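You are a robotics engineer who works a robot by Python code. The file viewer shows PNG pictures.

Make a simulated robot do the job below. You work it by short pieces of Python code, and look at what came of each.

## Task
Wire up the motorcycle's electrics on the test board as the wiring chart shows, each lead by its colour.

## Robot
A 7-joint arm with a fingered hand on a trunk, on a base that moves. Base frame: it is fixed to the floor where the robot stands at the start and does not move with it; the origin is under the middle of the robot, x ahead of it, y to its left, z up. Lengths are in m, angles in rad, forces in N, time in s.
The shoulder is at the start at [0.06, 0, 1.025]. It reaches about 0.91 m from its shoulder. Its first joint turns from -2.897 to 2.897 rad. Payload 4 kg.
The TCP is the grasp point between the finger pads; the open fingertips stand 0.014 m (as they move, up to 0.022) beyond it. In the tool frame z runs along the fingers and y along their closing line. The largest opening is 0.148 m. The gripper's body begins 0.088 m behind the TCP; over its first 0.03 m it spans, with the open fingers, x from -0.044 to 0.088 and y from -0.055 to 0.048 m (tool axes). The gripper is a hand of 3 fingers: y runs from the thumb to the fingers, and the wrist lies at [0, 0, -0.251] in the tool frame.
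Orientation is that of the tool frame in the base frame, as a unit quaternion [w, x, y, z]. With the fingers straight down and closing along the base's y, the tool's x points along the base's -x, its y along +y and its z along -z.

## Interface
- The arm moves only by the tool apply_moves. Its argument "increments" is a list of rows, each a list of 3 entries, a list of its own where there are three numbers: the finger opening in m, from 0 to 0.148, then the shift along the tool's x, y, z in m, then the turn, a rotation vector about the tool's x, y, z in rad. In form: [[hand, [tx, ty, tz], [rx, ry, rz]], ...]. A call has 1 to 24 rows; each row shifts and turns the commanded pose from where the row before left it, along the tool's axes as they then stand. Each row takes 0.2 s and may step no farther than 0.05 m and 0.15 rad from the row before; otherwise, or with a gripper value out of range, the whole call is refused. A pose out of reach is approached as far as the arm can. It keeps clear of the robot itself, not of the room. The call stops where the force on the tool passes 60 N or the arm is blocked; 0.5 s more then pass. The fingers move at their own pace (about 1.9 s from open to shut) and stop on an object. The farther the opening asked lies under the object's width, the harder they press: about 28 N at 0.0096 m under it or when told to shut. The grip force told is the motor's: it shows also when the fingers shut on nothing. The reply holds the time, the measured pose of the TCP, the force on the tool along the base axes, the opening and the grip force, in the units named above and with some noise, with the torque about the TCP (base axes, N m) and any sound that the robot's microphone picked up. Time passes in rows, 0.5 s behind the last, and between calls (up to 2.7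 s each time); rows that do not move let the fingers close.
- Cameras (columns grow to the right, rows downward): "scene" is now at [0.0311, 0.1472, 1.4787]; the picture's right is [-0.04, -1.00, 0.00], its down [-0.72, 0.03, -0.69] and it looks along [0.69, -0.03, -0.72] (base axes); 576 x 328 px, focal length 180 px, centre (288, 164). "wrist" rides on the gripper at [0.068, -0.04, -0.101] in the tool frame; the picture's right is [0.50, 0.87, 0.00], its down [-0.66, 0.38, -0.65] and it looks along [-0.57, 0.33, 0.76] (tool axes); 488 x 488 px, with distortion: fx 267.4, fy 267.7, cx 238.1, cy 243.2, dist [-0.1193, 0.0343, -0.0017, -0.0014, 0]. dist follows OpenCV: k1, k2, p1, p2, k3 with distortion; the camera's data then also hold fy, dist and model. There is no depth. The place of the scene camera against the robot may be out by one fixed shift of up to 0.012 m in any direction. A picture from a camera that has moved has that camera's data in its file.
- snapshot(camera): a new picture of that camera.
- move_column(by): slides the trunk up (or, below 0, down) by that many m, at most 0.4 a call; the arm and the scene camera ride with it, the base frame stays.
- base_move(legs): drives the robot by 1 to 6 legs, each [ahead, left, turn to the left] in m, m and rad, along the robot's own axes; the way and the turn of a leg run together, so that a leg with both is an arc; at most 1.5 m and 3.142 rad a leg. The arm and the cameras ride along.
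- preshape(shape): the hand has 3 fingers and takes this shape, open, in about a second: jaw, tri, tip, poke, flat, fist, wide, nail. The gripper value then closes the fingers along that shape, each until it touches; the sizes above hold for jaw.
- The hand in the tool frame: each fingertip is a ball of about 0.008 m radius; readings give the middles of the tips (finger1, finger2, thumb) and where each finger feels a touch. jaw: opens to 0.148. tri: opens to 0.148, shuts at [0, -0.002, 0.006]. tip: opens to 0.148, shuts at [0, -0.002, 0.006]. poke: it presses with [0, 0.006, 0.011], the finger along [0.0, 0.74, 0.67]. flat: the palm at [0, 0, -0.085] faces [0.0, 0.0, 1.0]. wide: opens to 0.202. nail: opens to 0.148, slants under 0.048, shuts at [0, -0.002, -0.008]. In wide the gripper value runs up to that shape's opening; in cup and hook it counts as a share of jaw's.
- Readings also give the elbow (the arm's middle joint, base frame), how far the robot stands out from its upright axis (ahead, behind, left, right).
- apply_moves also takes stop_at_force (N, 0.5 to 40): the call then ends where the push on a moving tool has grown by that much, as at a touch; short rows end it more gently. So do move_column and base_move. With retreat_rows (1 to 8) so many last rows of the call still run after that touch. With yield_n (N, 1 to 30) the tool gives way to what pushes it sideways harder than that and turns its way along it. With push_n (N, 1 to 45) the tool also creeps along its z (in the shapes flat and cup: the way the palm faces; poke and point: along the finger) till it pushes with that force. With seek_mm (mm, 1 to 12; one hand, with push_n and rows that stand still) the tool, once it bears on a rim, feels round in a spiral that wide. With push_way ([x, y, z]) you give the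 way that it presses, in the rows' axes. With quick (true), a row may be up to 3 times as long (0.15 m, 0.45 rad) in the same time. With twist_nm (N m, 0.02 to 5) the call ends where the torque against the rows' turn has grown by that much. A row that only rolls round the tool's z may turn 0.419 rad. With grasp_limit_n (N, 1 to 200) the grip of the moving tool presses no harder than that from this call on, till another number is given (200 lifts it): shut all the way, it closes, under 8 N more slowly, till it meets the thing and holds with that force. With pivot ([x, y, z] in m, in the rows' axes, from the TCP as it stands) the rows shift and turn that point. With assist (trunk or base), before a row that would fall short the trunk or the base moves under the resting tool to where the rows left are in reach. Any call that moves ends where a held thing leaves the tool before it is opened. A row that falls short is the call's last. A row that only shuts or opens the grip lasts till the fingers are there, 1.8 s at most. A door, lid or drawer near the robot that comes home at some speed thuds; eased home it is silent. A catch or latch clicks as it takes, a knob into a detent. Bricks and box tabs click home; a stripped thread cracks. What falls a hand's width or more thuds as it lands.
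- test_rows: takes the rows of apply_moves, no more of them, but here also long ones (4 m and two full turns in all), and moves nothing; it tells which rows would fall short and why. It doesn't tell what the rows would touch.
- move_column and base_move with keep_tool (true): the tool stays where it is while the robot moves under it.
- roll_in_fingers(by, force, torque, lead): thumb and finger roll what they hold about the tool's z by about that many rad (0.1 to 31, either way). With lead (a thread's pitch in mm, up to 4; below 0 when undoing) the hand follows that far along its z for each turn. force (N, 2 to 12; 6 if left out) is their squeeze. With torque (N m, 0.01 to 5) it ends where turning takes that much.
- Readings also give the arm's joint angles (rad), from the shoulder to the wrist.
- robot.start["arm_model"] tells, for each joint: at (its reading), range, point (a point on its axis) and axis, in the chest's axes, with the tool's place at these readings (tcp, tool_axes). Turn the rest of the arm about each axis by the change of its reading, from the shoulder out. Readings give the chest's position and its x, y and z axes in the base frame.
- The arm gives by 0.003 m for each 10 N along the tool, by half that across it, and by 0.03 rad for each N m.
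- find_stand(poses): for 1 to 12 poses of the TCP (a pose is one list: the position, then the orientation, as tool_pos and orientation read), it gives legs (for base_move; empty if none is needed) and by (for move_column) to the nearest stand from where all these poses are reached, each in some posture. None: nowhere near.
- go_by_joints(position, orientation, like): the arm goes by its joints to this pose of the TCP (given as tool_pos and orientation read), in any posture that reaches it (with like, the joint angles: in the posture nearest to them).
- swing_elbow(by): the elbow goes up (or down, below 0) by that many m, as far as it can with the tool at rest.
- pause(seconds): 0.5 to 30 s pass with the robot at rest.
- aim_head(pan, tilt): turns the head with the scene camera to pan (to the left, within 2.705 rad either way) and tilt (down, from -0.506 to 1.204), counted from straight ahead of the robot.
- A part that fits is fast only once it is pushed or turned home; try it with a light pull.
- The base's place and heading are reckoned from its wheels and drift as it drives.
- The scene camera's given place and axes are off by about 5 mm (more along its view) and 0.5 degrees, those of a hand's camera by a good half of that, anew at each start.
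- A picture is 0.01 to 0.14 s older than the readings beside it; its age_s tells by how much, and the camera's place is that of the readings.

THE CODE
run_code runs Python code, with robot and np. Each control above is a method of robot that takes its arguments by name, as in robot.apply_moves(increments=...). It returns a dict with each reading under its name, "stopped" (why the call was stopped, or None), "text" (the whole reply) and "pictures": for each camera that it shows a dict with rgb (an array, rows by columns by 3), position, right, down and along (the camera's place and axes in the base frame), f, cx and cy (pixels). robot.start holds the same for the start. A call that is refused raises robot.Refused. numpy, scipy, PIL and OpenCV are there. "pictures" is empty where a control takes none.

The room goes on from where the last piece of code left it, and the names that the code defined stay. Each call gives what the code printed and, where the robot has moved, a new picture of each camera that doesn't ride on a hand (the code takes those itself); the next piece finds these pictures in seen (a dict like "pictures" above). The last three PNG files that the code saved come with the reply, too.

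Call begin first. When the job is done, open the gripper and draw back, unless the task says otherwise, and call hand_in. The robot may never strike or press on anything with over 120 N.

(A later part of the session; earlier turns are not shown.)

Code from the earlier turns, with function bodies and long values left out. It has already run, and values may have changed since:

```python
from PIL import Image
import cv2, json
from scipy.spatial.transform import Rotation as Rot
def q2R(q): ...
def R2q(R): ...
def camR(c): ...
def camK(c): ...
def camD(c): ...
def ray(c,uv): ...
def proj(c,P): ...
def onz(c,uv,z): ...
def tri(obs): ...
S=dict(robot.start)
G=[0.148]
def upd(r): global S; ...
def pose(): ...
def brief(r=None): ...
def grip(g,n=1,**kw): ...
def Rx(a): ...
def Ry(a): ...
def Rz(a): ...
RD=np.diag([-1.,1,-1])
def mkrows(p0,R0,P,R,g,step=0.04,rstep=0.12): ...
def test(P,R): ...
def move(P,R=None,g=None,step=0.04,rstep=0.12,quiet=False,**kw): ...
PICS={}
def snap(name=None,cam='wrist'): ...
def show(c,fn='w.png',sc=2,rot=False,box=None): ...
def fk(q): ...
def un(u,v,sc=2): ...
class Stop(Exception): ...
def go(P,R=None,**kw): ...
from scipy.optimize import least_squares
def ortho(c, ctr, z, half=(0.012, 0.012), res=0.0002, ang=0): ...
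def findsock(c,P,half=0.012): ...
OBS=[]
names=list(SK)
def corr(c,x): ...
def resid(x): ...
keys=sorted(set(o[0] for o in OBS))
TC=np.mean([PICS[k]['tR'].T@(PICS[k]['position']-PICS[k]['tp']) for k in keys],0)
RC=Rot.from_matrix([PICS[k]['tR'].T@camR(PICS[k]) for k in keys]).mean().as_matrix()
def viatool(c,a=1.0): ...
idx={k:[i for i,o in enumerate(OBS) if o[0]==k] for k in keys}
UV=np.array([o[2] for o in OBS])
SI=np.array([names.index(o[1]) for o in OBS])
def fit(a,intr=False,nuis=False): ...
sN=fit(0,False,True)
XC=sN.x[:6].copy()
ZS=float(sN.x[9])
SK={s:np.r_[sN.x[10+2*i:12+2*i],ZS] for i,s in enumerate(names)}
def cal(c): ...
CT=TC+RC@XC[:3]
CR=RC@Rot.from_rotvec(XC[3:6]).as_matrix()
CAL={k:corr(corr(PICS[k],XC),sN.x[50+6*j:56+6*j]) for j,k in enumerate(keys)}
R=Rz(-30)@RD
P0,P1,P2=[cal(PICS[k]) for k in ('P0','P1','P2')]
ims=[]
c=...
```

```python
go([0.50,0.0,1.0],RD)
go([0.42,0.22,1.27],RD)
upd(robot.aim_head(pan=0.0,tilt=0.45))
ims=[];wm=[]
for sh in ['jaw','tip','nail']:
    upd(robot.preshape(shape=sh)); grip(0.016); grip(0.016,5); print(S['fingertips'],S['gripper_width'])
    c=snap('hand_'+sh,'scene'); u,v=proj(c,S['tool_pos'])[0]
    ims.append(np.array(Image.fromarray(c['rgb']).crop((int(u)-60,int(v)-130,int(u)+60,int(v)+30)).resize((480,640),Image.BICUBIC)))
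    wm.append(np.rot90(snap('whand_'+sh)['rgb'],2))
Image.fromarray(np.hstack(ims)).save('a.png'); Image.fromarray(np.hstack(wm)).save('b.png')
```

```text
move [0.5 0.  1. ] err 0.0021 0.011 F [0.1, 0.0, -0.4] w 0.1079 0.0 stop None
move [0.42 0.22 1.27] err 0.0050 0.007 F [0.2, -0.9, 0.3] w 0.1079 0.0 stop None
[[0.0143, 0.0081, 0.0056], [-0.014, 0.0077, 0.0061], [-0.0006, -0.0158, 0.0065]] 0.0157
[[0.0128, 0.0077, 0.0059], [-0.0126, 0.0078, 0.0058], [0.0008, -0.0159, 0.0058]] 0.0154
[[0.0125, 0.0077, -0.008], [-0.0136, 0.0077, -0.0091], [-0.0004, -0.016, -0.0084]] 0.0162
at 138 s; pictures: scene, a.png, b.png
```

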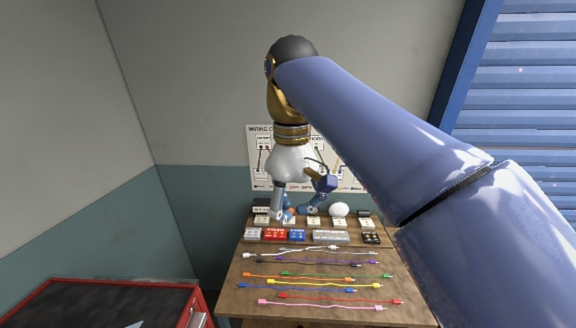

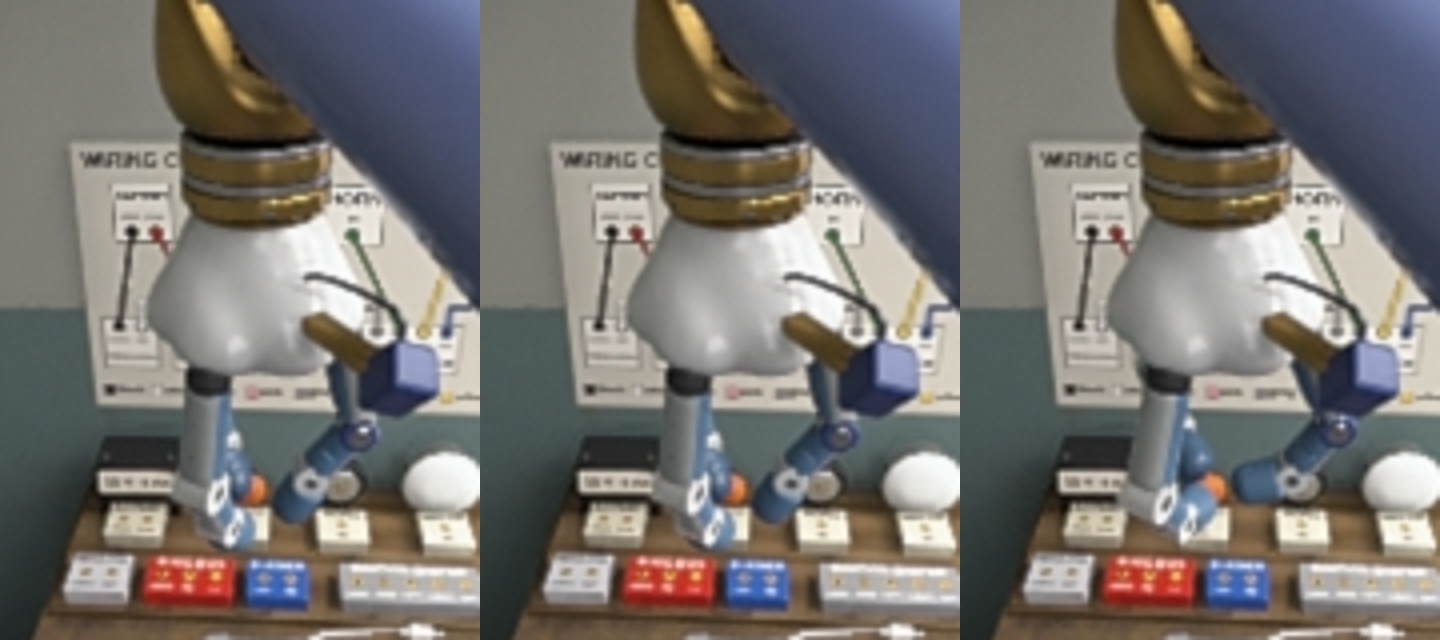

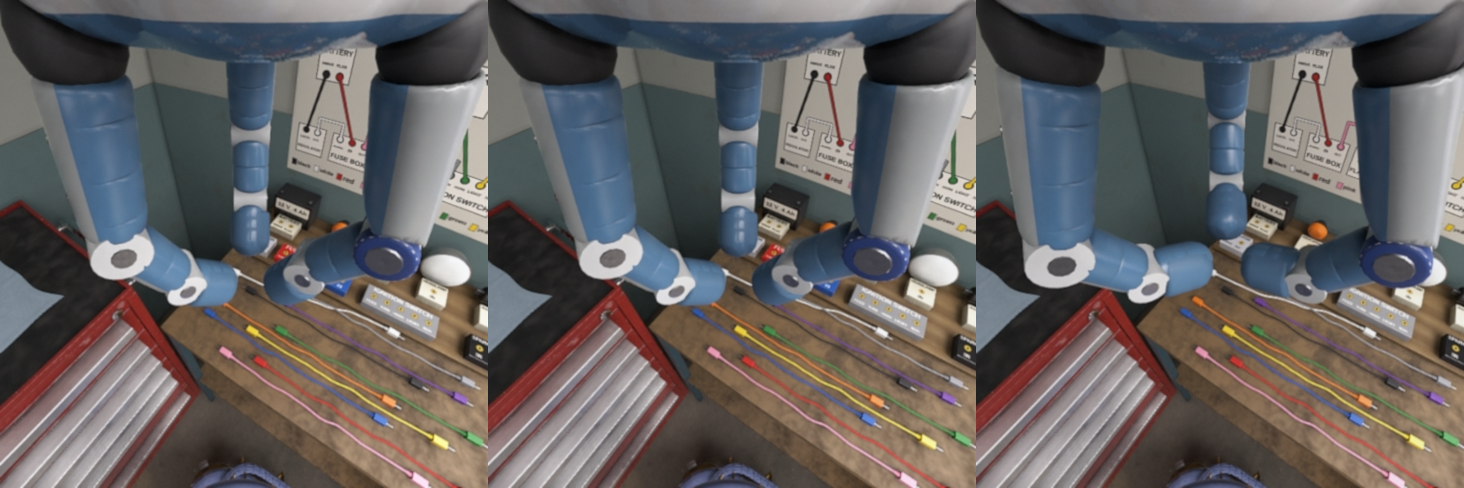

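```python
cT={'position':CT,'right':CR[:,0],'down':CR[:,1],'along':CR[:,2],**{k:PICS['B0'][k] for k in ('f','fy','cx','cy','dist')}}
for nm,uv in [('mid',(387,256)),('dist',(303,281))]:
    o,d=ray(cT,(487-uv[0],487-uv[1])); print(nm,o+d*(0.009-o[0])/d[0])
ZT=0.820; ZH=np.array([0,0,1.])
def graspR(a,th):
    a=np.array([a[0],a[1],0.]);a/=np.linalg.norm(a);t=np.radians(th)
    z=np.sin(t)*a-np.cos(t)*ZH;y=-(np.cos(t)*a+np.sin(t)*ZH)
    return np.stack([np.cross(y,z),y,z],1)
def goto(P,R=None,tol=0.0015,**kw):
    if R is None: R=pose()[1]
    kw.setdefault('quiet',True)
    go(P,R,**kw)
    for i in range(2):
        p,Rm=pose()
        if np.linalg.norm(p-P)>tol or np.linalg.norm(Rot.from_matrix(Rm.T@R).as_rotvec())>0.012: move(P,R,quiet=True)
upd(robot.preshape(shape='jaw')); G[0]=0.148
upd(robot.aim_head(pan=-0.3,tilt=0.95))
a=np.array([-0.058,-0.998,0]); root=np.array([0.480,-0.1512,0.826])
Rg=graspR(a,42); pin=np.array([0,0.008,0.006])
Pg=root-0.018*a+np.array([0,0,0.002])-Rg@pin
go([0.48,-0.1,1.05],RD,g=0.024)
goto(Pg+[0,0,0.04],Rg)
upd(robot.pause(seconds=1)); print(S['text'])
c=snap('t0'); show(c,'w0.png',2,True)
```

```text
mid [ 0.009  -0.0486 -0.0419]
dist [ 0.009  -0.0282 -0.0141]
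move [ 0.48 -0.1   1.05] err 0.0029 0.007 F [-0.2, -0.7, 0.4] w 0.0293 10.6 stop None
time: 145.8
tool_pos: [0.4816, -0.1367, 0.877]
orientation: [-0.008, 0.03, 0.933, -0.359]
force: [0.2, 0.3, 0.2]
mean force: [-0.24, 0.13, -0.22]
moment: [-0.05, 0.01, 0.04]
gripper_width: 0.0238
finger_force: 0.0
shape: jaw
fingertips: [[0.0167, 0.01, 0.0059], [-0.0166, 0.0097, 0.0061], [0.0002, -0.0203, 0.0061]]
joint angles: [-0.117, 0.321, -0.267, 2.344, -1.079, 0.754, -0.728]
elbow: [0.3108, 0.0774, 1.3328]
trunk travel left (down, up): [-0.459, 0.131]
robot x, y, heading: [0.1125, 0.0702, -0.003]
stands out: [0.437, 0.35, 0.319, 0.298]
chest position: [0.111, 0.0718, 1.0235]
chest axes: [[1.0, -0.0006, 0.0], [0.0006, 1.0, -0.0001], [0.0, 0.0001, 1.0]]
head pan, tilt: [-0.3, 0.948]
at 146 s; pictures: scene, w0.png
```

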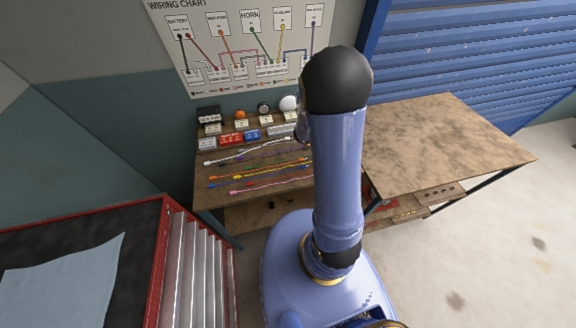

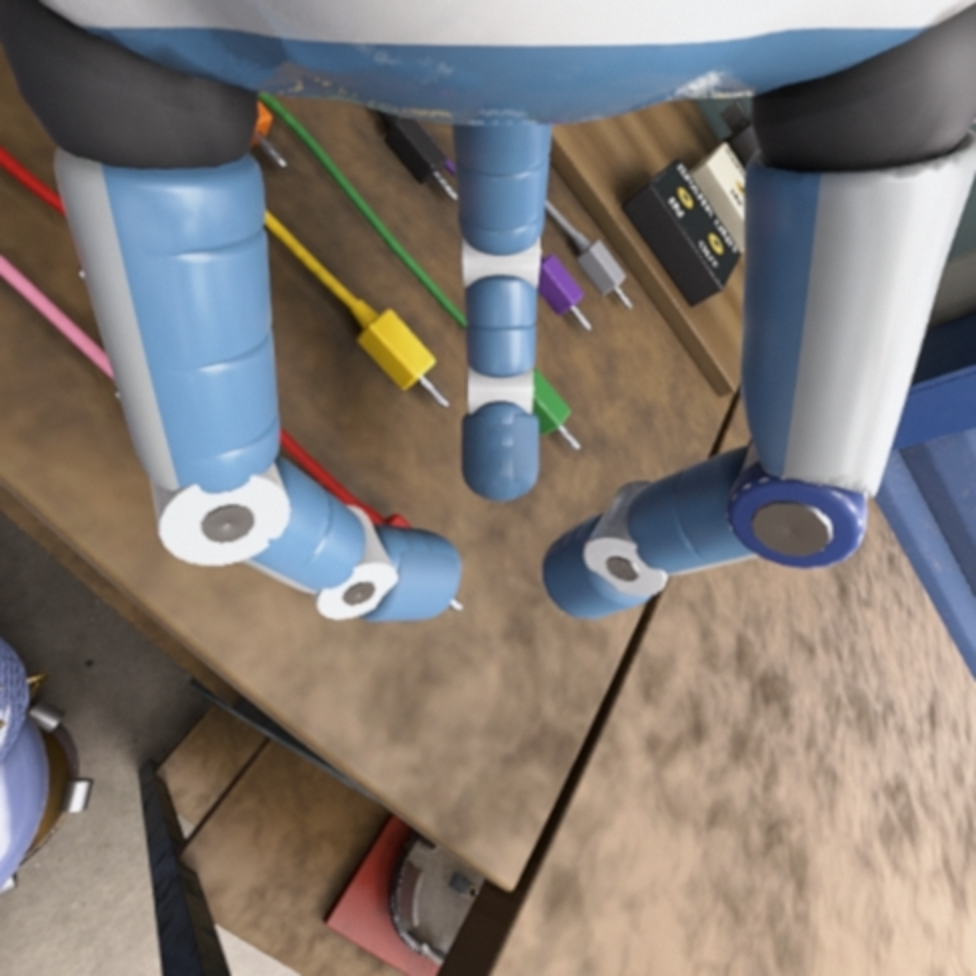

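```python
PL,PW,PN=0.024,0.012,0.013
def plugR(a,up=ZH):
    a=np.array(a,float);a/=np.linalg.norm(a);y=np.cross(up,a);y/=np.linalg.norm(y);return np.stack([a,y,np.cross(a,y)],1)
def draw(im,c,root,Rp,sc,off=(0,0),col=(255,255,255)):
    h=PW/2; V=np.array([[x,y,z] for x in(0,-PL) for y in(-h,h) for z in(-h,h)]+[[0,0,0],[PN,0,0],[-PL,0,0],[-PL-0.009,0,0]])
    uv=((proj(c,root+V@Rp.T)-off+0.5)*sc-0.5)
    for i,j in [(0,1),(0,2),(1,3),(2,3),(4,5),(4,6),(5,7),(6,7),(0,4),(1,5),(2,6),(3,7),(8,9),(10,11)]:
        cv2.line(im,tuple(np.round(uv[i]*8).astype(int)),tuple(np.round(uv[j]*8).astype(int)),col,1,cv2.LINE_AA,3)
def zoom(c,ctr=(240,205),half=70,sc=5,plugs=(),cc=None,pts=()):
    x0,y0=int(ctr[0]-half),int(ctr[1]-half)
    im=np.array(Image.fromarray(c['rgb']).crop((x0,y0,x0+2*half,y0+2*half)).resize((2*half*sc,2*half*sc),Image.BICUBIC))
    for root,Rp in plugs: draw(im,cc or c,root,Rp,sc,(x0,y0))
    for P in pts:
        uv=(proj(cc or c,P)[0]-(x0,y0)+0.5)*sc-0.5; cv2.drawMarker(im,tuple(np.round(uv).astype(int)),(0,255,0),cv2.MARKER_CROSS,14,1)
    return np.ascontiguousarray(np.rot90(im,2))
def save(ims,fn='a.png',cols=None):
    cols=cols or len(ims); ims=list(ims)
    while len(ims)%cols: ims.append(np.zeros_like(ims[0]))
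    Image.fromarray(np.vstack([np.hstack(ims[i:i+cols]) for i in range(0,len(ims),cols)])).save(fn)
goto(Pg+[0,0,0.014],Rg)
c1=snap(); 
r=move(Pg+[0,0,-0.003],Rg,step=0.002,stop_at_force=3); print(r['text'])
c2=snap()
save([zoom(c,plugs=[(root,plugR(a))],cc=cal(c)) for c in (c1,c2)])
p,Rm=pose(); print([p+Rm@np.array(f) for f in S['fingertips']])
```

```text
move [ 0.4809 -0.1352  0.8348] err 0.0056 0.005 F [0.7, 0.1, 1.4] w 0.0238 0.1 stop stopped in row 9: the force on the tool changed by as much as was asked; the commanded pose now lies on the row's line, as far along as the tool got
time: 149.8
tool_pos: [0.4827, -0.1338, 0.84]
orientation: [-0.009, 0.029, 0.933, -0.359]
force: [0.7, 0.1, 1.4]
moment: [-0.04, 0.01, -0.01]
gripper_width: 0.0238
finger_force: 0.1
shape: jaw
fingertips: [[0.0171, 0.0093, 0.0054], [-0.0171, 0.0089, 0.0056], [0.0002, -0.0203, 0.0061]]
touch: [[0.0132, 0.0118, 0.0155], [-0.0126, 0.0131, 0.0148], -]
joint angles: [-0.133, 0.442, -0.279, 2.353, -1.168, 0.679, -0.576]
elbow: [0.3488, 0.0868, 1.3125]
joints allow a turn about the tool's z of: [5.76, -2.443]
trunk travel left (down, up): [-0.459, 0.131]
robot x, y, heading: [0.1125, 0.0702, -0.003]
stands out: [0.435, 0.35, 0.319, 0.298]
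chest position: [0.111, 0.0718, 1.0235]
chest axes: [[1.0, -0.0007, 0.0], [0.0007, 1.0, -0.0001], [0.0, 0.0001, 1.0]]
head pan, tilt: [-0.3, 0.948]
stopped in row 9: the force on the tool changed by as much as was asked; the commanded pose now lies on the row's line, as far along as the tool got
[array([ 0.4659, -0.1295,  0.8297]), array([ 0.5   , -0.132 ,  0.8299]), array([ 0.4813, -0.1529,  0.8491])]
at 150 s; pictures: scene, a.png
```

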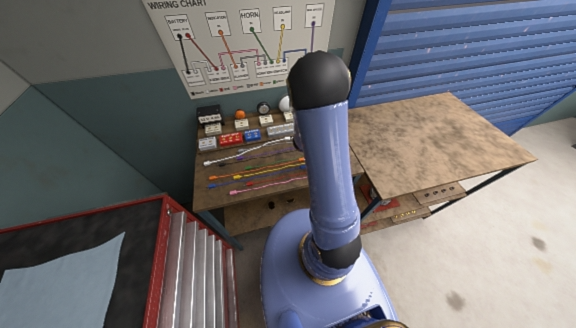

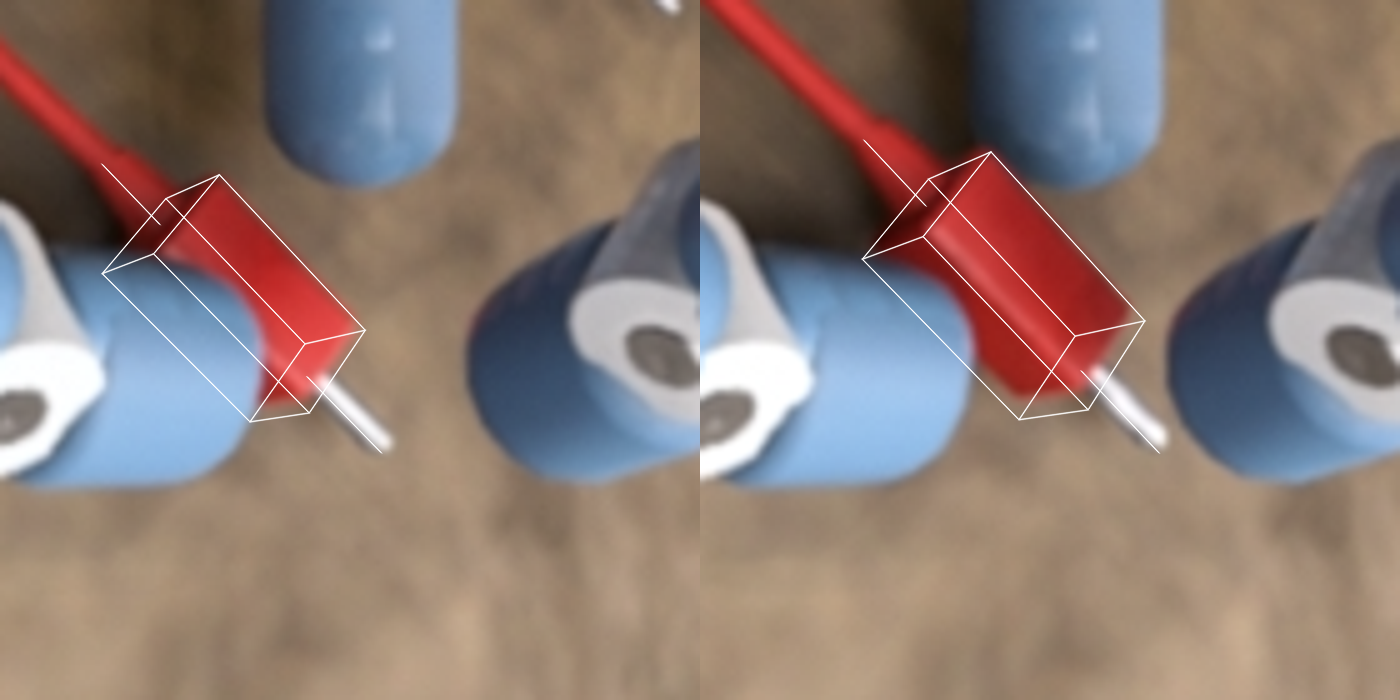

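```python
def tips():
    print('w',S['gripper_width'],'ff',S['finger_force'],'tips',S['fingertips'],'touch',S.get('touch'),'F',S['force'])
r=grip(0.010,1,grasp_limit_n=12); tips(); c1=snap()
upd(robot.pause(seconds=1)); tips(); c2=snap()
r=grip(0.0,1); tips(); c3=snap()
upd(robot.pause(seconds=1)); tips(); c4=snap()
save([zoom(c,sc=4,plugs=[(root,plugR(a))],cc=cal(c)) for c in (c1,c2,c3,c4)],cols=2)
print(S['text'])
```

```text
w 0.0129 ff 8.6 tips [[0.0108, 0.0027, 0.0045], [-0.0121, 0.0031, 0.0044], [-0.0005, -0.0066, 0.0016]] touch [[0.0064, 0.0031, 0.0046], [-0.0067, 0.0034, 0.0036], [0.0002, -0.0022, 0.0061]] F [0.5, -0.3, -0.3]
w 0.0134 ff 10.4 tips [[0.0108, 0.0027, 0.0045], [-0.0102, 0.004, 0.0046], [0.0002, -0.0058, 0.0017]] touch [[0.0057, 0.0028, 0.0035], [-0.0064, 0.0034, 0.0042], [0.0007, -0.0024, 0.006]] F [0.3, 0.1, -0.9]
w 0.0134 ff 12.3 tips [[0.0107, 0.0043, 0.0036], [-0.0102, 0.004, 0.0046], [0.0002, -0.0058, 0.0017]] touch [[0.0069, 0.0043, 0.004], [-0.0061, 0.0039, 0.0037], [0.0011, -0.0018, 0.0054]] F [-0.6, 0.2, 0.3]
w 0.0125 ff 11.9 tips [[0.0107, 0.0043, 0.0036], [-0.0102, 0.004, 0.0046], [0.0002, -0.0058, 0.0017]] touch [[0.0059, 0.0042, 0.0041], [-0.0056, 0.0041, 0.0047], [0.0007, -0.002, 0.0061]] F [0.2, -1.1, -0.2]
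time: 154.1
tool_pos: [0.4817, -0.1359, 0.8399]
orientation: [-0.009, 0.029, 0.933, -0.359]
force: [0.2, -1.1, -0.2]
mean force: [0.11, -0.09, 0.08]
moment: [0.01, -0.03, 0.02]
gripper_width: 0.0125
finger_force: 11.9
shape: jaw
fingertips: [[0.0107, 0.0043, 0.0036], [-0.0102, 0.004, 0.0046], [0.0002, -0.0058, 0.0017]]
touch: [[0.0059, 0.0042, 0.0041], [-0.0056, 0.0041, 0.0047], [0.0007, -0.002, 0.0061]]
joint angles: [-0.131, 0.442, -0.281, 2.354, -1.171, 0.675, -0.574]
elbow: [0.3488, 0.0868, 1.3125]
trunk travel left (down, up): [-0.459, 0.131]
robot x, y, heading: [0.1125, 0.0702, -0.003]
stands out: [0.435, 0.35, 0.319, 0.298]
chest position: [0.1111, 0.0718, 1.0235]
chest axes: [[1.0, -0.0006, -0.0001], [0.0006, 1.0, 0.0], [0.0001, 0.0, 1.0]]
head pan, tilt: [-0.3, 0.948]
at 154 s; pictures: scene, a.png
```

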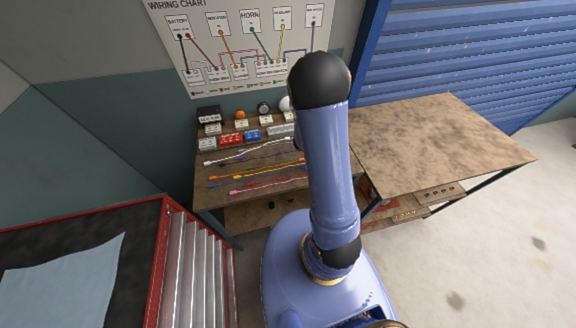

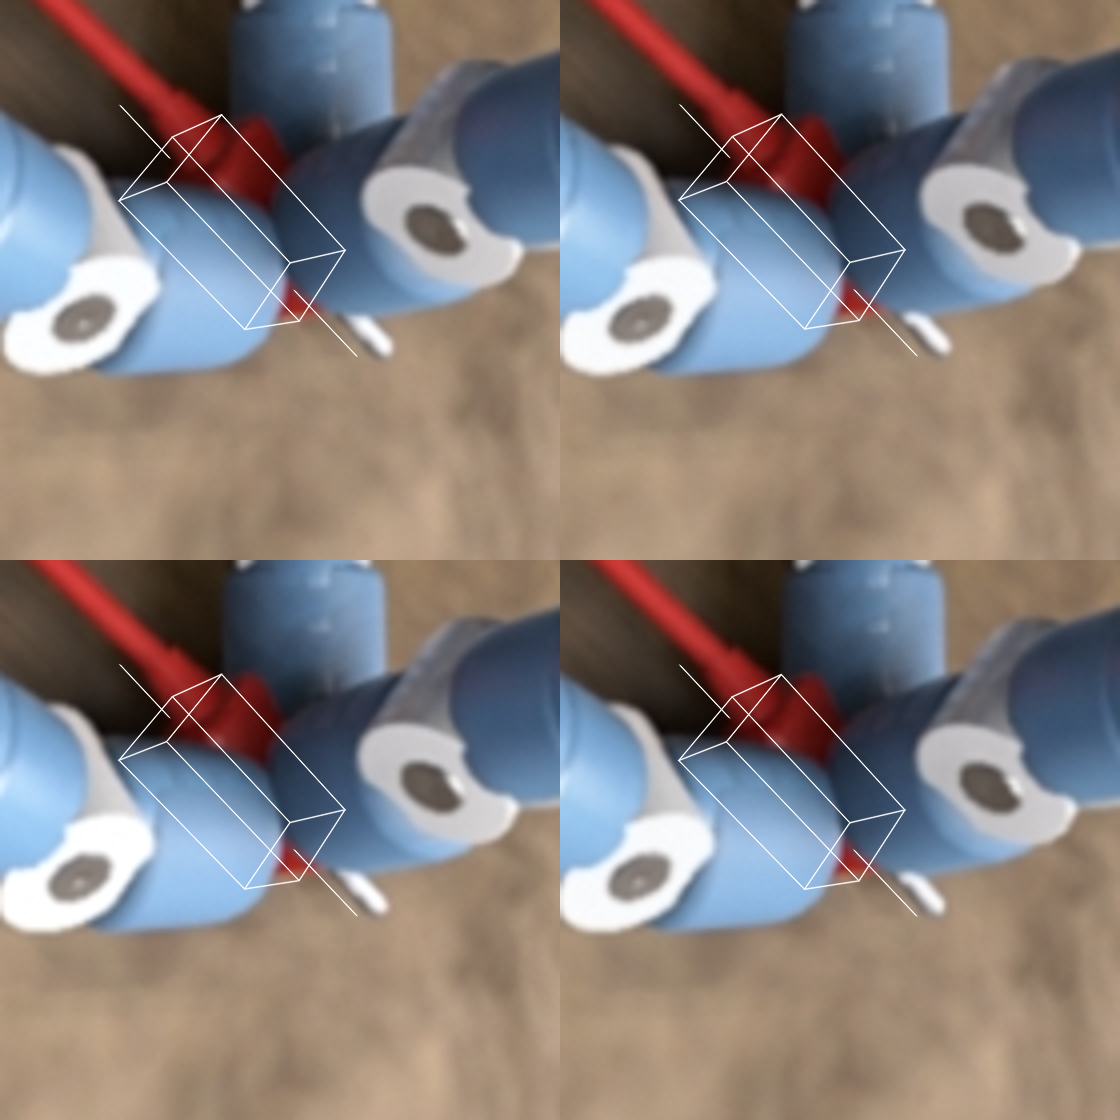

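```python
p,Rm=pose()
move(p+[0,0,0.02],Rm,step=0.005); tips(); c1=snap()
move(p+[0,0.01,0.05],Rm,step=0.01); tips(); c2=snap()
grip(0.0,3,grasp_limit_n=28); tips(); c3=snap()
upd(robot.pause(seconds=2)); tips(); c4=snap()
save([zoom(c,sc=4) for c in (c1,c2,c3,c4)],cols=2)
```

```text
move [ 0.4817 -0.1359  0.8599] err 0.0012 0.007 F [-0.2, -0.2, -0.2] w 0.0136 11.5 stop None
w 0.0136 ff 11.5 tips [[0.0107, 0.0043, 0.0036], [-0.0102, 0.004, 0.0046], [0.0, -0.0069, 0.0009]] touch [[0.0054, 0.0042, 0.0038], [-0.0056, 0.0033, 0.0044], [0.0006, -0.0015, 0.0064]] F [-0.2, -0.2, -0.2]
move [ 0.4817 -0.1259  0.8899] err 0.0011 0.004 F [0.0, 0.1, -0.2] w 0.0129 12.2 stop None
w 0.0129 ff 12.2 tips [[0.0107, 0.0043, 0.0036], [-0.0102, 0.004, 0.0046], [-0.0006, -0.0072, 0.0029]] touch [[0.0064, 0.0041, 0.0039], [-0.0061, 0.0046, 0.0042], [0.0, -0.0029, 0.0069]] F [0.0, 0.1, -0.2]
w 0.0129 ff 27.8 tips [[0.0113, 0.0029, 0.0044], [-0.0102, 0.004, 0.0046], [-0.0004, -0.0021, 0.0002]] touch [[0.0058, 0.0029, 0.004], [-0.007, 0.0041, 0.0039], [0.0012, 0.0, 0.0066]] F [0.7, 0.2, -0.2]
w 0.0124 ff 27.7 tips [[0.0113, 0.0029, 0.0044], [-0.0099, 0.0037, 0.0031], [0.0001, -0.0032, 0.0005]] touch [[0.0064, 0.0022, 0.0038], [-0.0062, 0.0043, 0.0037], [0.0011, 0.0, 0.0059]] F [-0.5, 0.3, 0.0]
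at 160 s; pictures: scene, a.png
```

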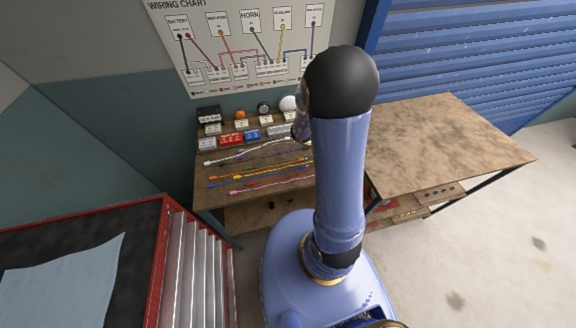

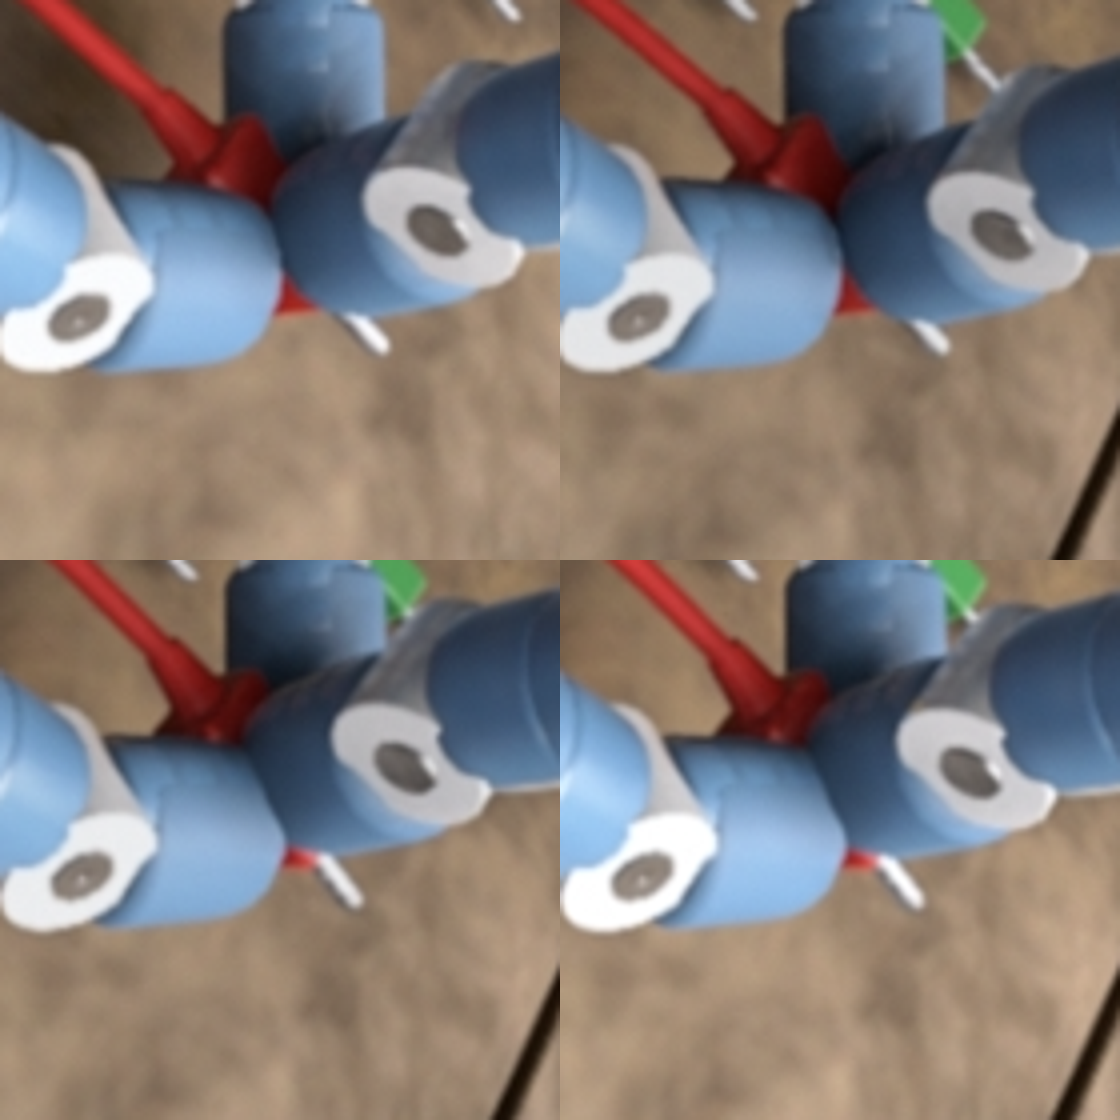

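```python
def uz(u,v,ctr=(240,205),half=70,sc=4):
    n=2*half*sc; u%=n; v%=n
    return (ctr[0]-half+(n-1-u+0.5)/sc-0.5, ctr[1]-half+(n-1-v+0.5)/sc-0.5)
def onx(uv,x=0.0):
    o,d=ray(cT,uv); return o+d*(x-o[0])/d[0]
for tip_,boot_ in [((388,351),(164,100)),((922,907),(722,652))]:
  for x in (0,0.001,0.002):
    t=onx(uz(*tip_),x); b=onx(uz(*boot_),x); d=t-b
    print(x,t,b,np.linalg.norm(d),np.degrees(np.arctan2(-d[1],d[2])))
ims=[]
for k,cc in (('t',c2),):pass
print(Rg.T@a, Rg.T@(root+0.013*a-np.array([0.4817,-0.1359,0.8399])))
save([zoom(PICS['P0'],ctr=un(640,685),half=45,sc=10,plugs=[(root,plugR(a))],cc=P0),zoom(PICS['P2'],ctr=un(425,600),half=45,sc=10,plugs=[(root,plugR(a))],cc=P2)])
```

```text
0 [ 0.     -0.0154  0.0262] [ 0.      0.0166 -0.0046] 0.044386395005069204 46.02265389722907
0.001 [ 0.001  -0.0157  0.0243] [ 0.001   0.0157 -0.006 ] 0.0437139469872804 46.02265389722906
0.002 [ 0.002  -0.016   0.0224] [ 0.002   0.0149 -0.0075] 0.04304149896949158 46.02265389722908
0 [ 0.     -0.0117  0.0284] [ 0.      0.0167 -0.0059] 0.044582539738655544 39.61591097907329
0.001 [ 0.001  -0.0121  0.0265] [ 0.001   0.0159 -0.0073] 0.04390712015407729 39.615910979073284
0.002 [ 0.002  -0.0125  0.0246] [ 0.002   0.0151 -0.0087] 0.04323170056949904 39.61591097907329
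[ 0.     -0.7429  0.6689] [ 0.0008 -0.0118  0.0293]
at 160 s; pictures: a.png
```

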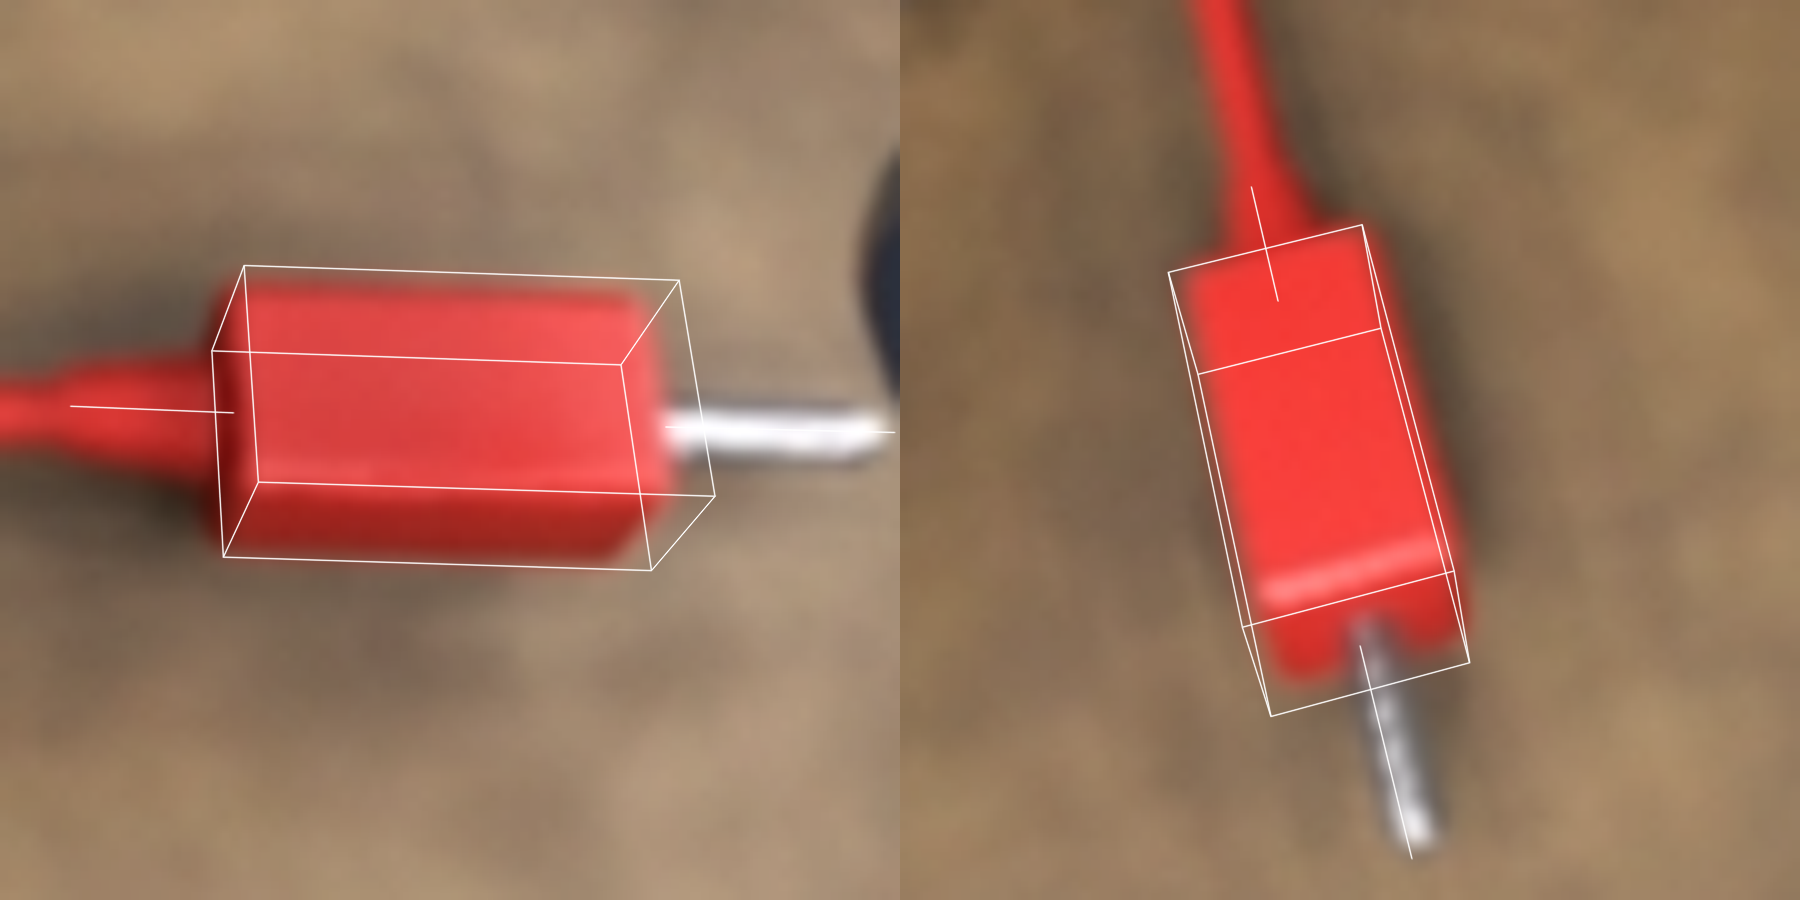

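```python
PL,PW,PN=0.0228,0.012,0.014
Rb=graspR(a,49); tipT=np.array([0,-0.0117,0.0284])
Pb=np.array([0.4794,-0.164,0.826])-Rb@tipT
goto(Pb+[0,0,0.012],Rb)
r=move(Pb+[0,0,-0.001],Rb,step=0.002,stop_at_force=3); tips()
grip(0.024); tips(); c1=snap()
p,Rm=pose(); go(p+[0,0,0.05],Rm,step=0.01); grip(0.1); c2=snap('t1')
save([zoom(c1,sc=4),zoom(c2,sc=4)])
# mosaic of the bench at plug-axis height
def mosaic(cams,ctr,half,z,res=0.0005,mask=None):
    acc=0;ws=0
    for c in cams:
        im,PP=ortho(c,ctr,z,half,res)
        c2=dict(c); c2['rgb']=mask; m=ortho(c2,ctr,z,half,res)[0].astype(float)/255
        d=PP-c['position']; w=m*(np.abs(d[...,2])/np.linalg.norm(d,axis=2))**40+1e-30*m
        acc=acc+im*w[...,None]; ws=ws+w
    return (acc/(ws[...,None]+1e-300)).astype(np.uint8)
MW=np.zeros((488,488),np.uint8)
cv2.fillPoly(MW,[np.array([[130,70],[225,70],[225,145],[275,145],[275,70],[370,70],[392,110],[470,230],[484,260],[484,484],[4,484],[4,340],[32,300],[40,240],[110,105]],np.int32)],255)
MW=np.ascontiguousarray(np.rot90(MW,2))
M=mosaic([CAL[k] for k in keys if k[0] in 'LB'],(0.64,0.12),(0.24,0.36),0.826,0.0005,MW)
def grid(M,ctr,half,res,st=0.05):
    M=M.copy()
    for x in np.arange(np.ceil((ctr[0]-half[0])/st),np.floor((ctr[0]+half[0])/st)+1)*st:
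        v=int(round((ctr[0]+half[0]-x)/res)); cv2.line(M,(0,v),(12,v),(255,255,255),1); cv2.putText(M,'%.2f'%x,(14,v+4),0,0.45,(255,255,255),1)
    for y in np.arange(np.ceil((ctr[1]-half[1])/st),np.floor((ctr[1]+half[1])/st)+1)*st:
        u=int(round((ctr[1]+half[1]-y)/res)); cv2.line(M,(u,M.shape[0]-12),(u,M.shape[0]),(255,255,255),1); cv2.putText(M,'%.2f'%y,(u-16,M.shape[0]-16),0,0.45,(255,255,255),1)
    return M
Image.fromarray(grid(M,(0.64,0.12),(0.24,0.36),0.0005)).save('b.png')
```

```text
move [ 0.4811 -0.1349  0.8348] err 0.0010 0.007 F [0.9, -0.3, 0.8] w 0.0121 28.2 stop stopped in row 7: the force on the tool changed by as much as was asked; the commanded pose now lies on the row's line, as far along as the tool got
w 0.0121 ff 28.2 tips [[0.0113, 0.0029, 0.0044], [-0.0099, 0.0037, 0.0031], [-0.0005, -0.0037, 0.0006]] touch [[0.0062, 0.0023, 0.0036], [-0.006, 0.0039, 0.0038], [0.001, -0.0012, 0.0053]] F [0.9, -0.3, 0.8]
w 0.0243 ff 0.1 tips [[0.0164, 0.007, 0.0038], [-0.0149, 0.0081, 0.0048], [-0.0004, -0.0156, 0.0041]] touch [[0.0182, 0.0137, 0.0104], [-0.0182, 0.0127, 0.0101], None] F [0.4, -0.7, 3.3]
move [ 0.481  -0.1358  0.8858] err 0.0014 0.003 F [-0.8, 0.0, 0.4] w 0.0235 0.0 stop None
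at 168 s; pictures: scene, a.png, b.png
```

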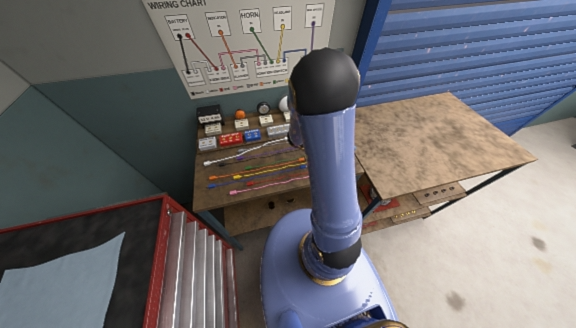

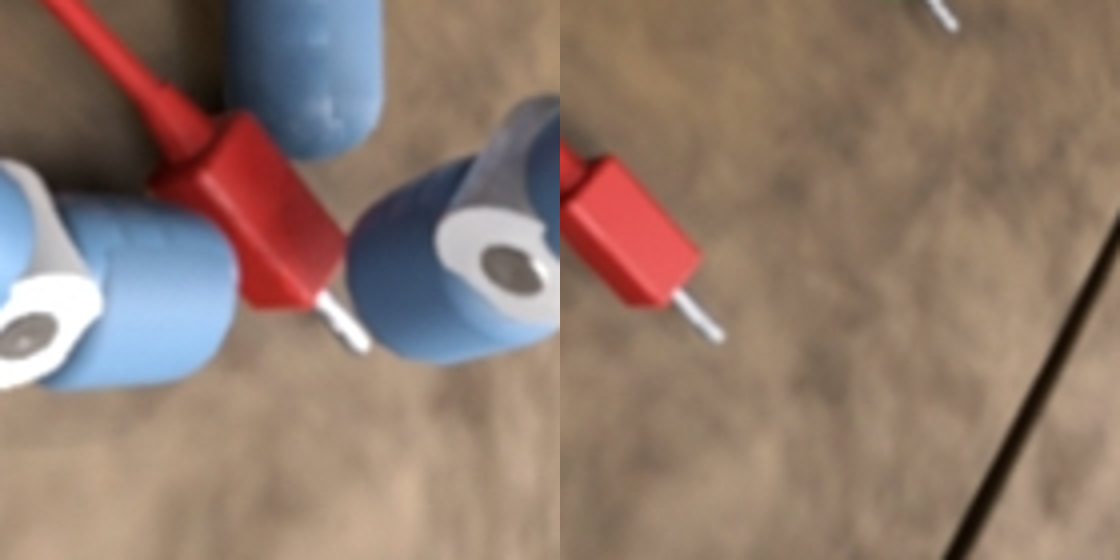

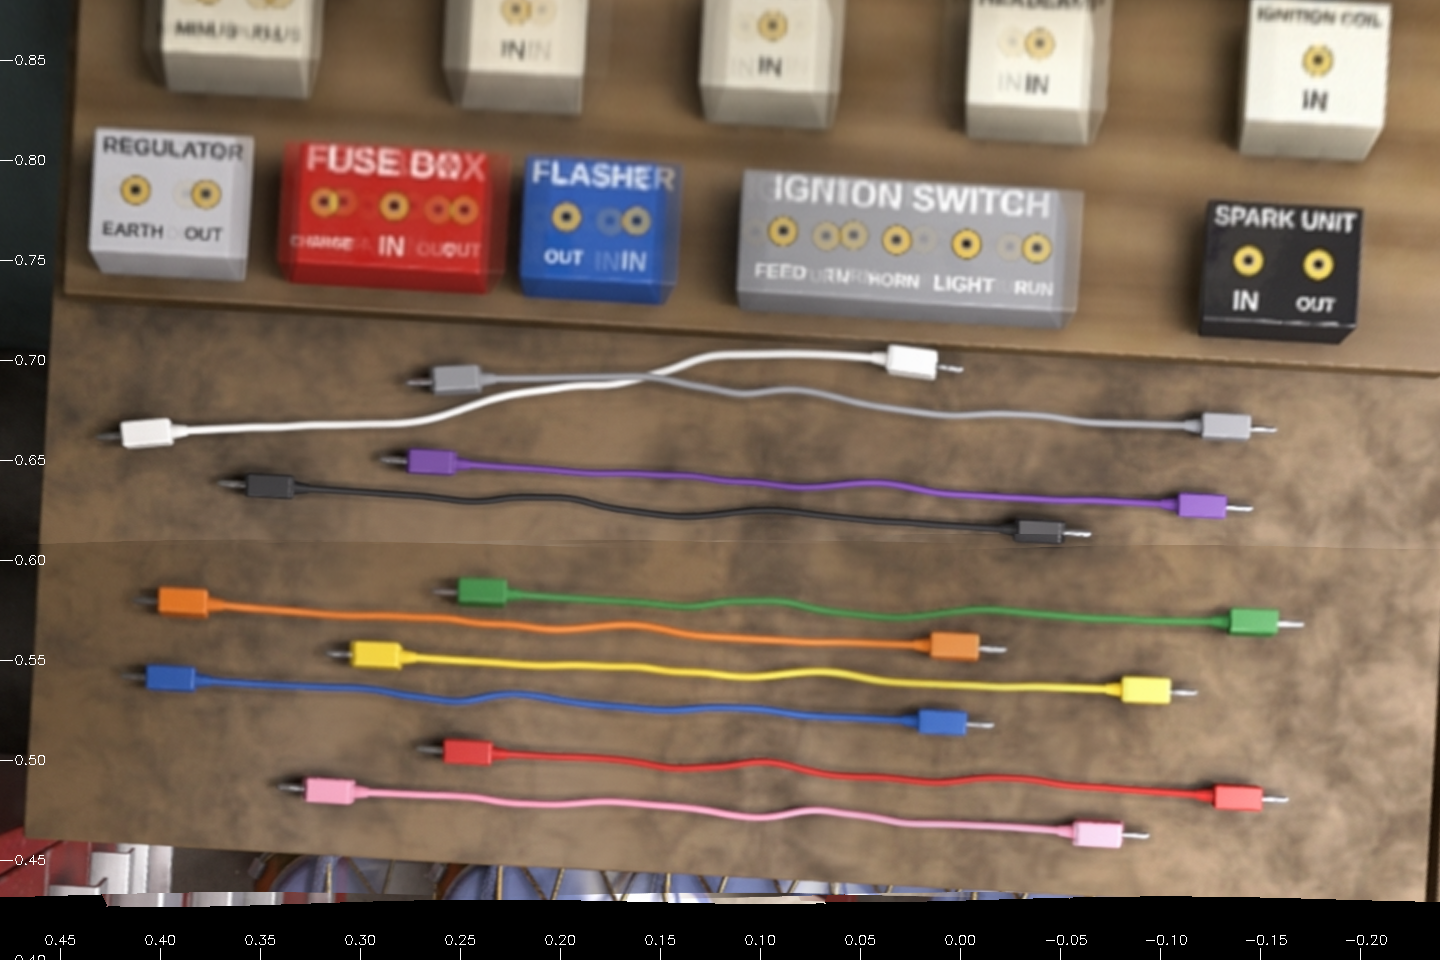

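```python
from scipy.optimize import minimize
px={'white':[(146,432),(911,362)],'grey':[(457,379),(1226,426)],'purple':[(432,461),(1202,506)],'black':[(269,486),(1038,531)],'green':[(482,592),(1253,622)],
'orange':[(183,601),(954,646)],'yellow':[(377,654),(1146,690)],'blue':[(170,678),(942,722)],'red':[(467,751),(1237,797)],'pink':[(330,791),(1097,834)]}
PG={}
for k,(l,r_) in px.items():
    PG[k+'L']=[0.88-l[1]*0.0005,0.48-l[0]*0.0005,np.radians(88)]; PG[k+'R']=[0.88-r_[1]*0.0005,0.48-r_[0]*0.0005,np.radians(-93)]
PG['whiteL'][2]=np.radians(94); PG['greyL'][2]=np.radians(93); PG['whiteR'][2]=np.radians(-97)
def chroma(rgb):
    f=rgb.astype(np.float32)+3; return f/f.sum(-1,keepdims=True)
PROTO={}
for k,(l,r_) in px.items():
    PROTO[k]=np.mean([chroma(M[v-4:v+5,u-12:u+13]).reshape(-1,3).mean(0) for u,v in (l,r_)],0)
TAB=chroma(M[555:575,300:1300]).reshape(-1,3).mean(0); print(TAB,PROTO)
rr=0.0013; sph=np.array([[np.cos(t)*np.cos(p),np.sin(t)*np.cos(p),np.sin(p)] for t in np.linspace(0,2*np.pi,8,endpoint=False) for p in(-1.57,-.78,0,.78,1.57)])*rr
BODY=np.concatenate([sph+[x*(PL/2-rr),y*(PW/2-rr),z*(PW/2-rr)] for x in(-1,1) for y in(-1,1) for z in(-1,1)])
circ=np.array([[0,np.cos(t),np.sin(t)] for t in np.linspace(0,2*np.pi,12,endpoint=False)])
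BOOT=np.concatenate([circ*0.0036+[-PL/2,0,0],circ*0.0026+[-PL/2-0.009,0,0]])
PIN=np.concatenate([circ*0.0015+[PL/2,0,0],circ*0.0015+[PL/2+PN-0.001,0,0],[[PL/2+PN,0,0]]])
def hulls(c,ctr,Rp,parts):
    return [cv2.convexHull(proj(c,ctr+V@Rp.T).astype(np.float32))[:,0] for V in parts]
def cscore(rgb,col):
    ch=chroma(rgb); d=np.linalg.norm(PROTO[col]-TAB)
    dp=np.linalg.norm(ch-PROTO[col],axis=-1); dt=np.linalg.norm(ch-TAB,axis=-1)
    s=np.clip((dt-dp)/d,-0.6,0.6)
    for o in PROTO:
        if o!=col and not(o in('white','grey','black') and col in('white','grey','black')): s=np.minimum(s,np.clip((np.linalg.norm(ch-PROTO[o],axis=-1)-dp)/d*2,-0.6,0.6))
    return s
def lie(x): return np.array([x[0],x[1],x[3] if len(x)>3 else 0.826]), plugR([np.cos(x[2]),np.sin(x[2]),0])
def fitlie(c,col,x0,rng=0.005,z=0.826):
    cc=cal(c); u,v=proj(cc,[x0[0],x0[1],z])[0]; H=70; k=3; o=np.array([int(u)-H,int(v)-H])
    crop=np.array(Image.fromarray(c['rgb']).crop((o[0],o[1],o[0]+2*H,o[1]+2*H)).resize((2*H*k,2*H*k),Image.BICUBIC))
    sc=cscore(crop,col); parts=[BODY,BOOT]+([PIN] if col in('white','grey','black') else [])
    def cost(x):
        ctr,Rp=lie([x[0],x[1],x[2],z]); m=np.zeros(sc.shape,np.uint8)
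        for h in hulls(cc,ctr,Rp,parts): cv2.fillConvexPoly(m,np.round(((h-o+0.5)*k-0.5)*16).astype(np.int32),255,cv2.LINE_AA,4)
        return -(m*sc).sum()/(m.sum()*0.6+1)
    g=np.linspace(-rng,rng,5)
    best=min(([x0[0]+a_,x0[1]+b_,x0[2]+t] for a_ in g for b_ in g for t in(-0.15,0,0.15)),key=cost)
    s=minimize(lambda d:cost(best+d*[.001,.001,.05]),np.zeros(3),method='Nelder-Mead',options=dict(initial_simplex=np.vstack([np.zeros(3),np.eye(3)]),xatol=0.05,fatol=1e-4))
    return list(best+s.x*[.001,.001,.05]),-s.fun
def zoomfit(c,cc,ctr,Rp,half=50,sc=5):
    u,v=proj(cc,ctr)[0]; o=np.array([int(u)-half,int(v)-half])
    im=np.array(Image.fromarray(c['rgb']).crop((o[0],o[1],o[0]+2*half,o[1]+2*half)).resize((2*half*sc,2*half*sc),Image.BICUBIC))
    for h in hulls(cc,ctr,Rp,[BODY,BOOT,PIN]): cv2.polylines(im,[np.round(((h-o+0.5)*sc-0.5)*16).astype(np.int32)],True,(0,255,255),1,cv2.LINE_AA,4)
    return np.ascontiguousarray(np.rot90(im,2))
TH=42
def pickpose(x,th=None,back=0.0035):
    th=th or TH; ctr,Rp=lie(x); a=Rp[:,0]; R=graspR(a,th)
    # finger midpoint (0,0.0095,0.0056) ends 0.0097 over the bench, 'back'+0.0045 behind the body's middle
    P=ctr-(back+0.0040)*a+[0,0,0.0037]-R@np.array([0,0.0095,0.0056]); return P,R
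x,q=fitlie(PICS['t1'],'red',PG['redR']); print(x,q,PG['redR'],pickpose(x)[0])
i1=zoomfit(PICS['t1'],cal(PICS['t1']),*lie(x)); PG['redR']=x
P,R=pickpose(PG['greyR'])
p,Rm=pose(); go([p[0],p[1],0.93],Rm); goto(P+[0,0,0.06],R)
c=snap('g'); x,q=fitlie(c,'grey',PG['greyR']); print(x,q,PG['greyR'])
save([i1,zoomfit(c,cal(c),*lie(x)),cv2.resize(np.ascontiguousarray(np.rot90(c['rgb'],2)),(500,500))])
```

```text
[0.405  0.3334 0.2616] {'white': array([0.3355, 0.3331, 0.3315], dtype=float32), 'grey': array([0.3317, 0.3294, 0.3388], dtype=float32), 'purple': array([0.3331, 0.238 , 0.4289], dtype=float32), 'black': array([0.3361, 0.3277, 0.3362], dtype=float32), 'green': array([0.2626, 0.4603, 0.2771], dtype=float32), 'orange': array([0.5403, 0.316 , 0.1438], dtype=float32), 'yellow': array([0.4261, 0.3969, 0.177 ], dtype=float32), 'blue': array([0.1836, 0.2963, 0.5202], dtype=float32), 'red': array([0.5337, 0.2354, 0.231 ], dtype=float32), 'pink': array([0.3752, 0.2945, 0.3304], dtype=float32)}
[np.float64(0.48121628954646584), np.float64(-0.1400060291654477), np.float64(-1.6212863184679136)] 0.8195203517303501 [0.4815, -0.13850000000000007, np.float64(-1.6231562043547265)] [ 0.4814 -0.1358  0.8402]
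move [ 0.4799 -0.1357  0.93  ] err 0.0027 0.002 F [-0.1, -0.3, 0.1] w 0.0998 0.0 stop None
[np.float64(0.6666940516837887), np.float64(-0.1336976164806389), np.float64(-1.6246346184367217)] 0.9232192841739342 [0.667, -0.133, np.float64(-1.6231562043547265)]
at 170 s; pictures: scene, a.png
```

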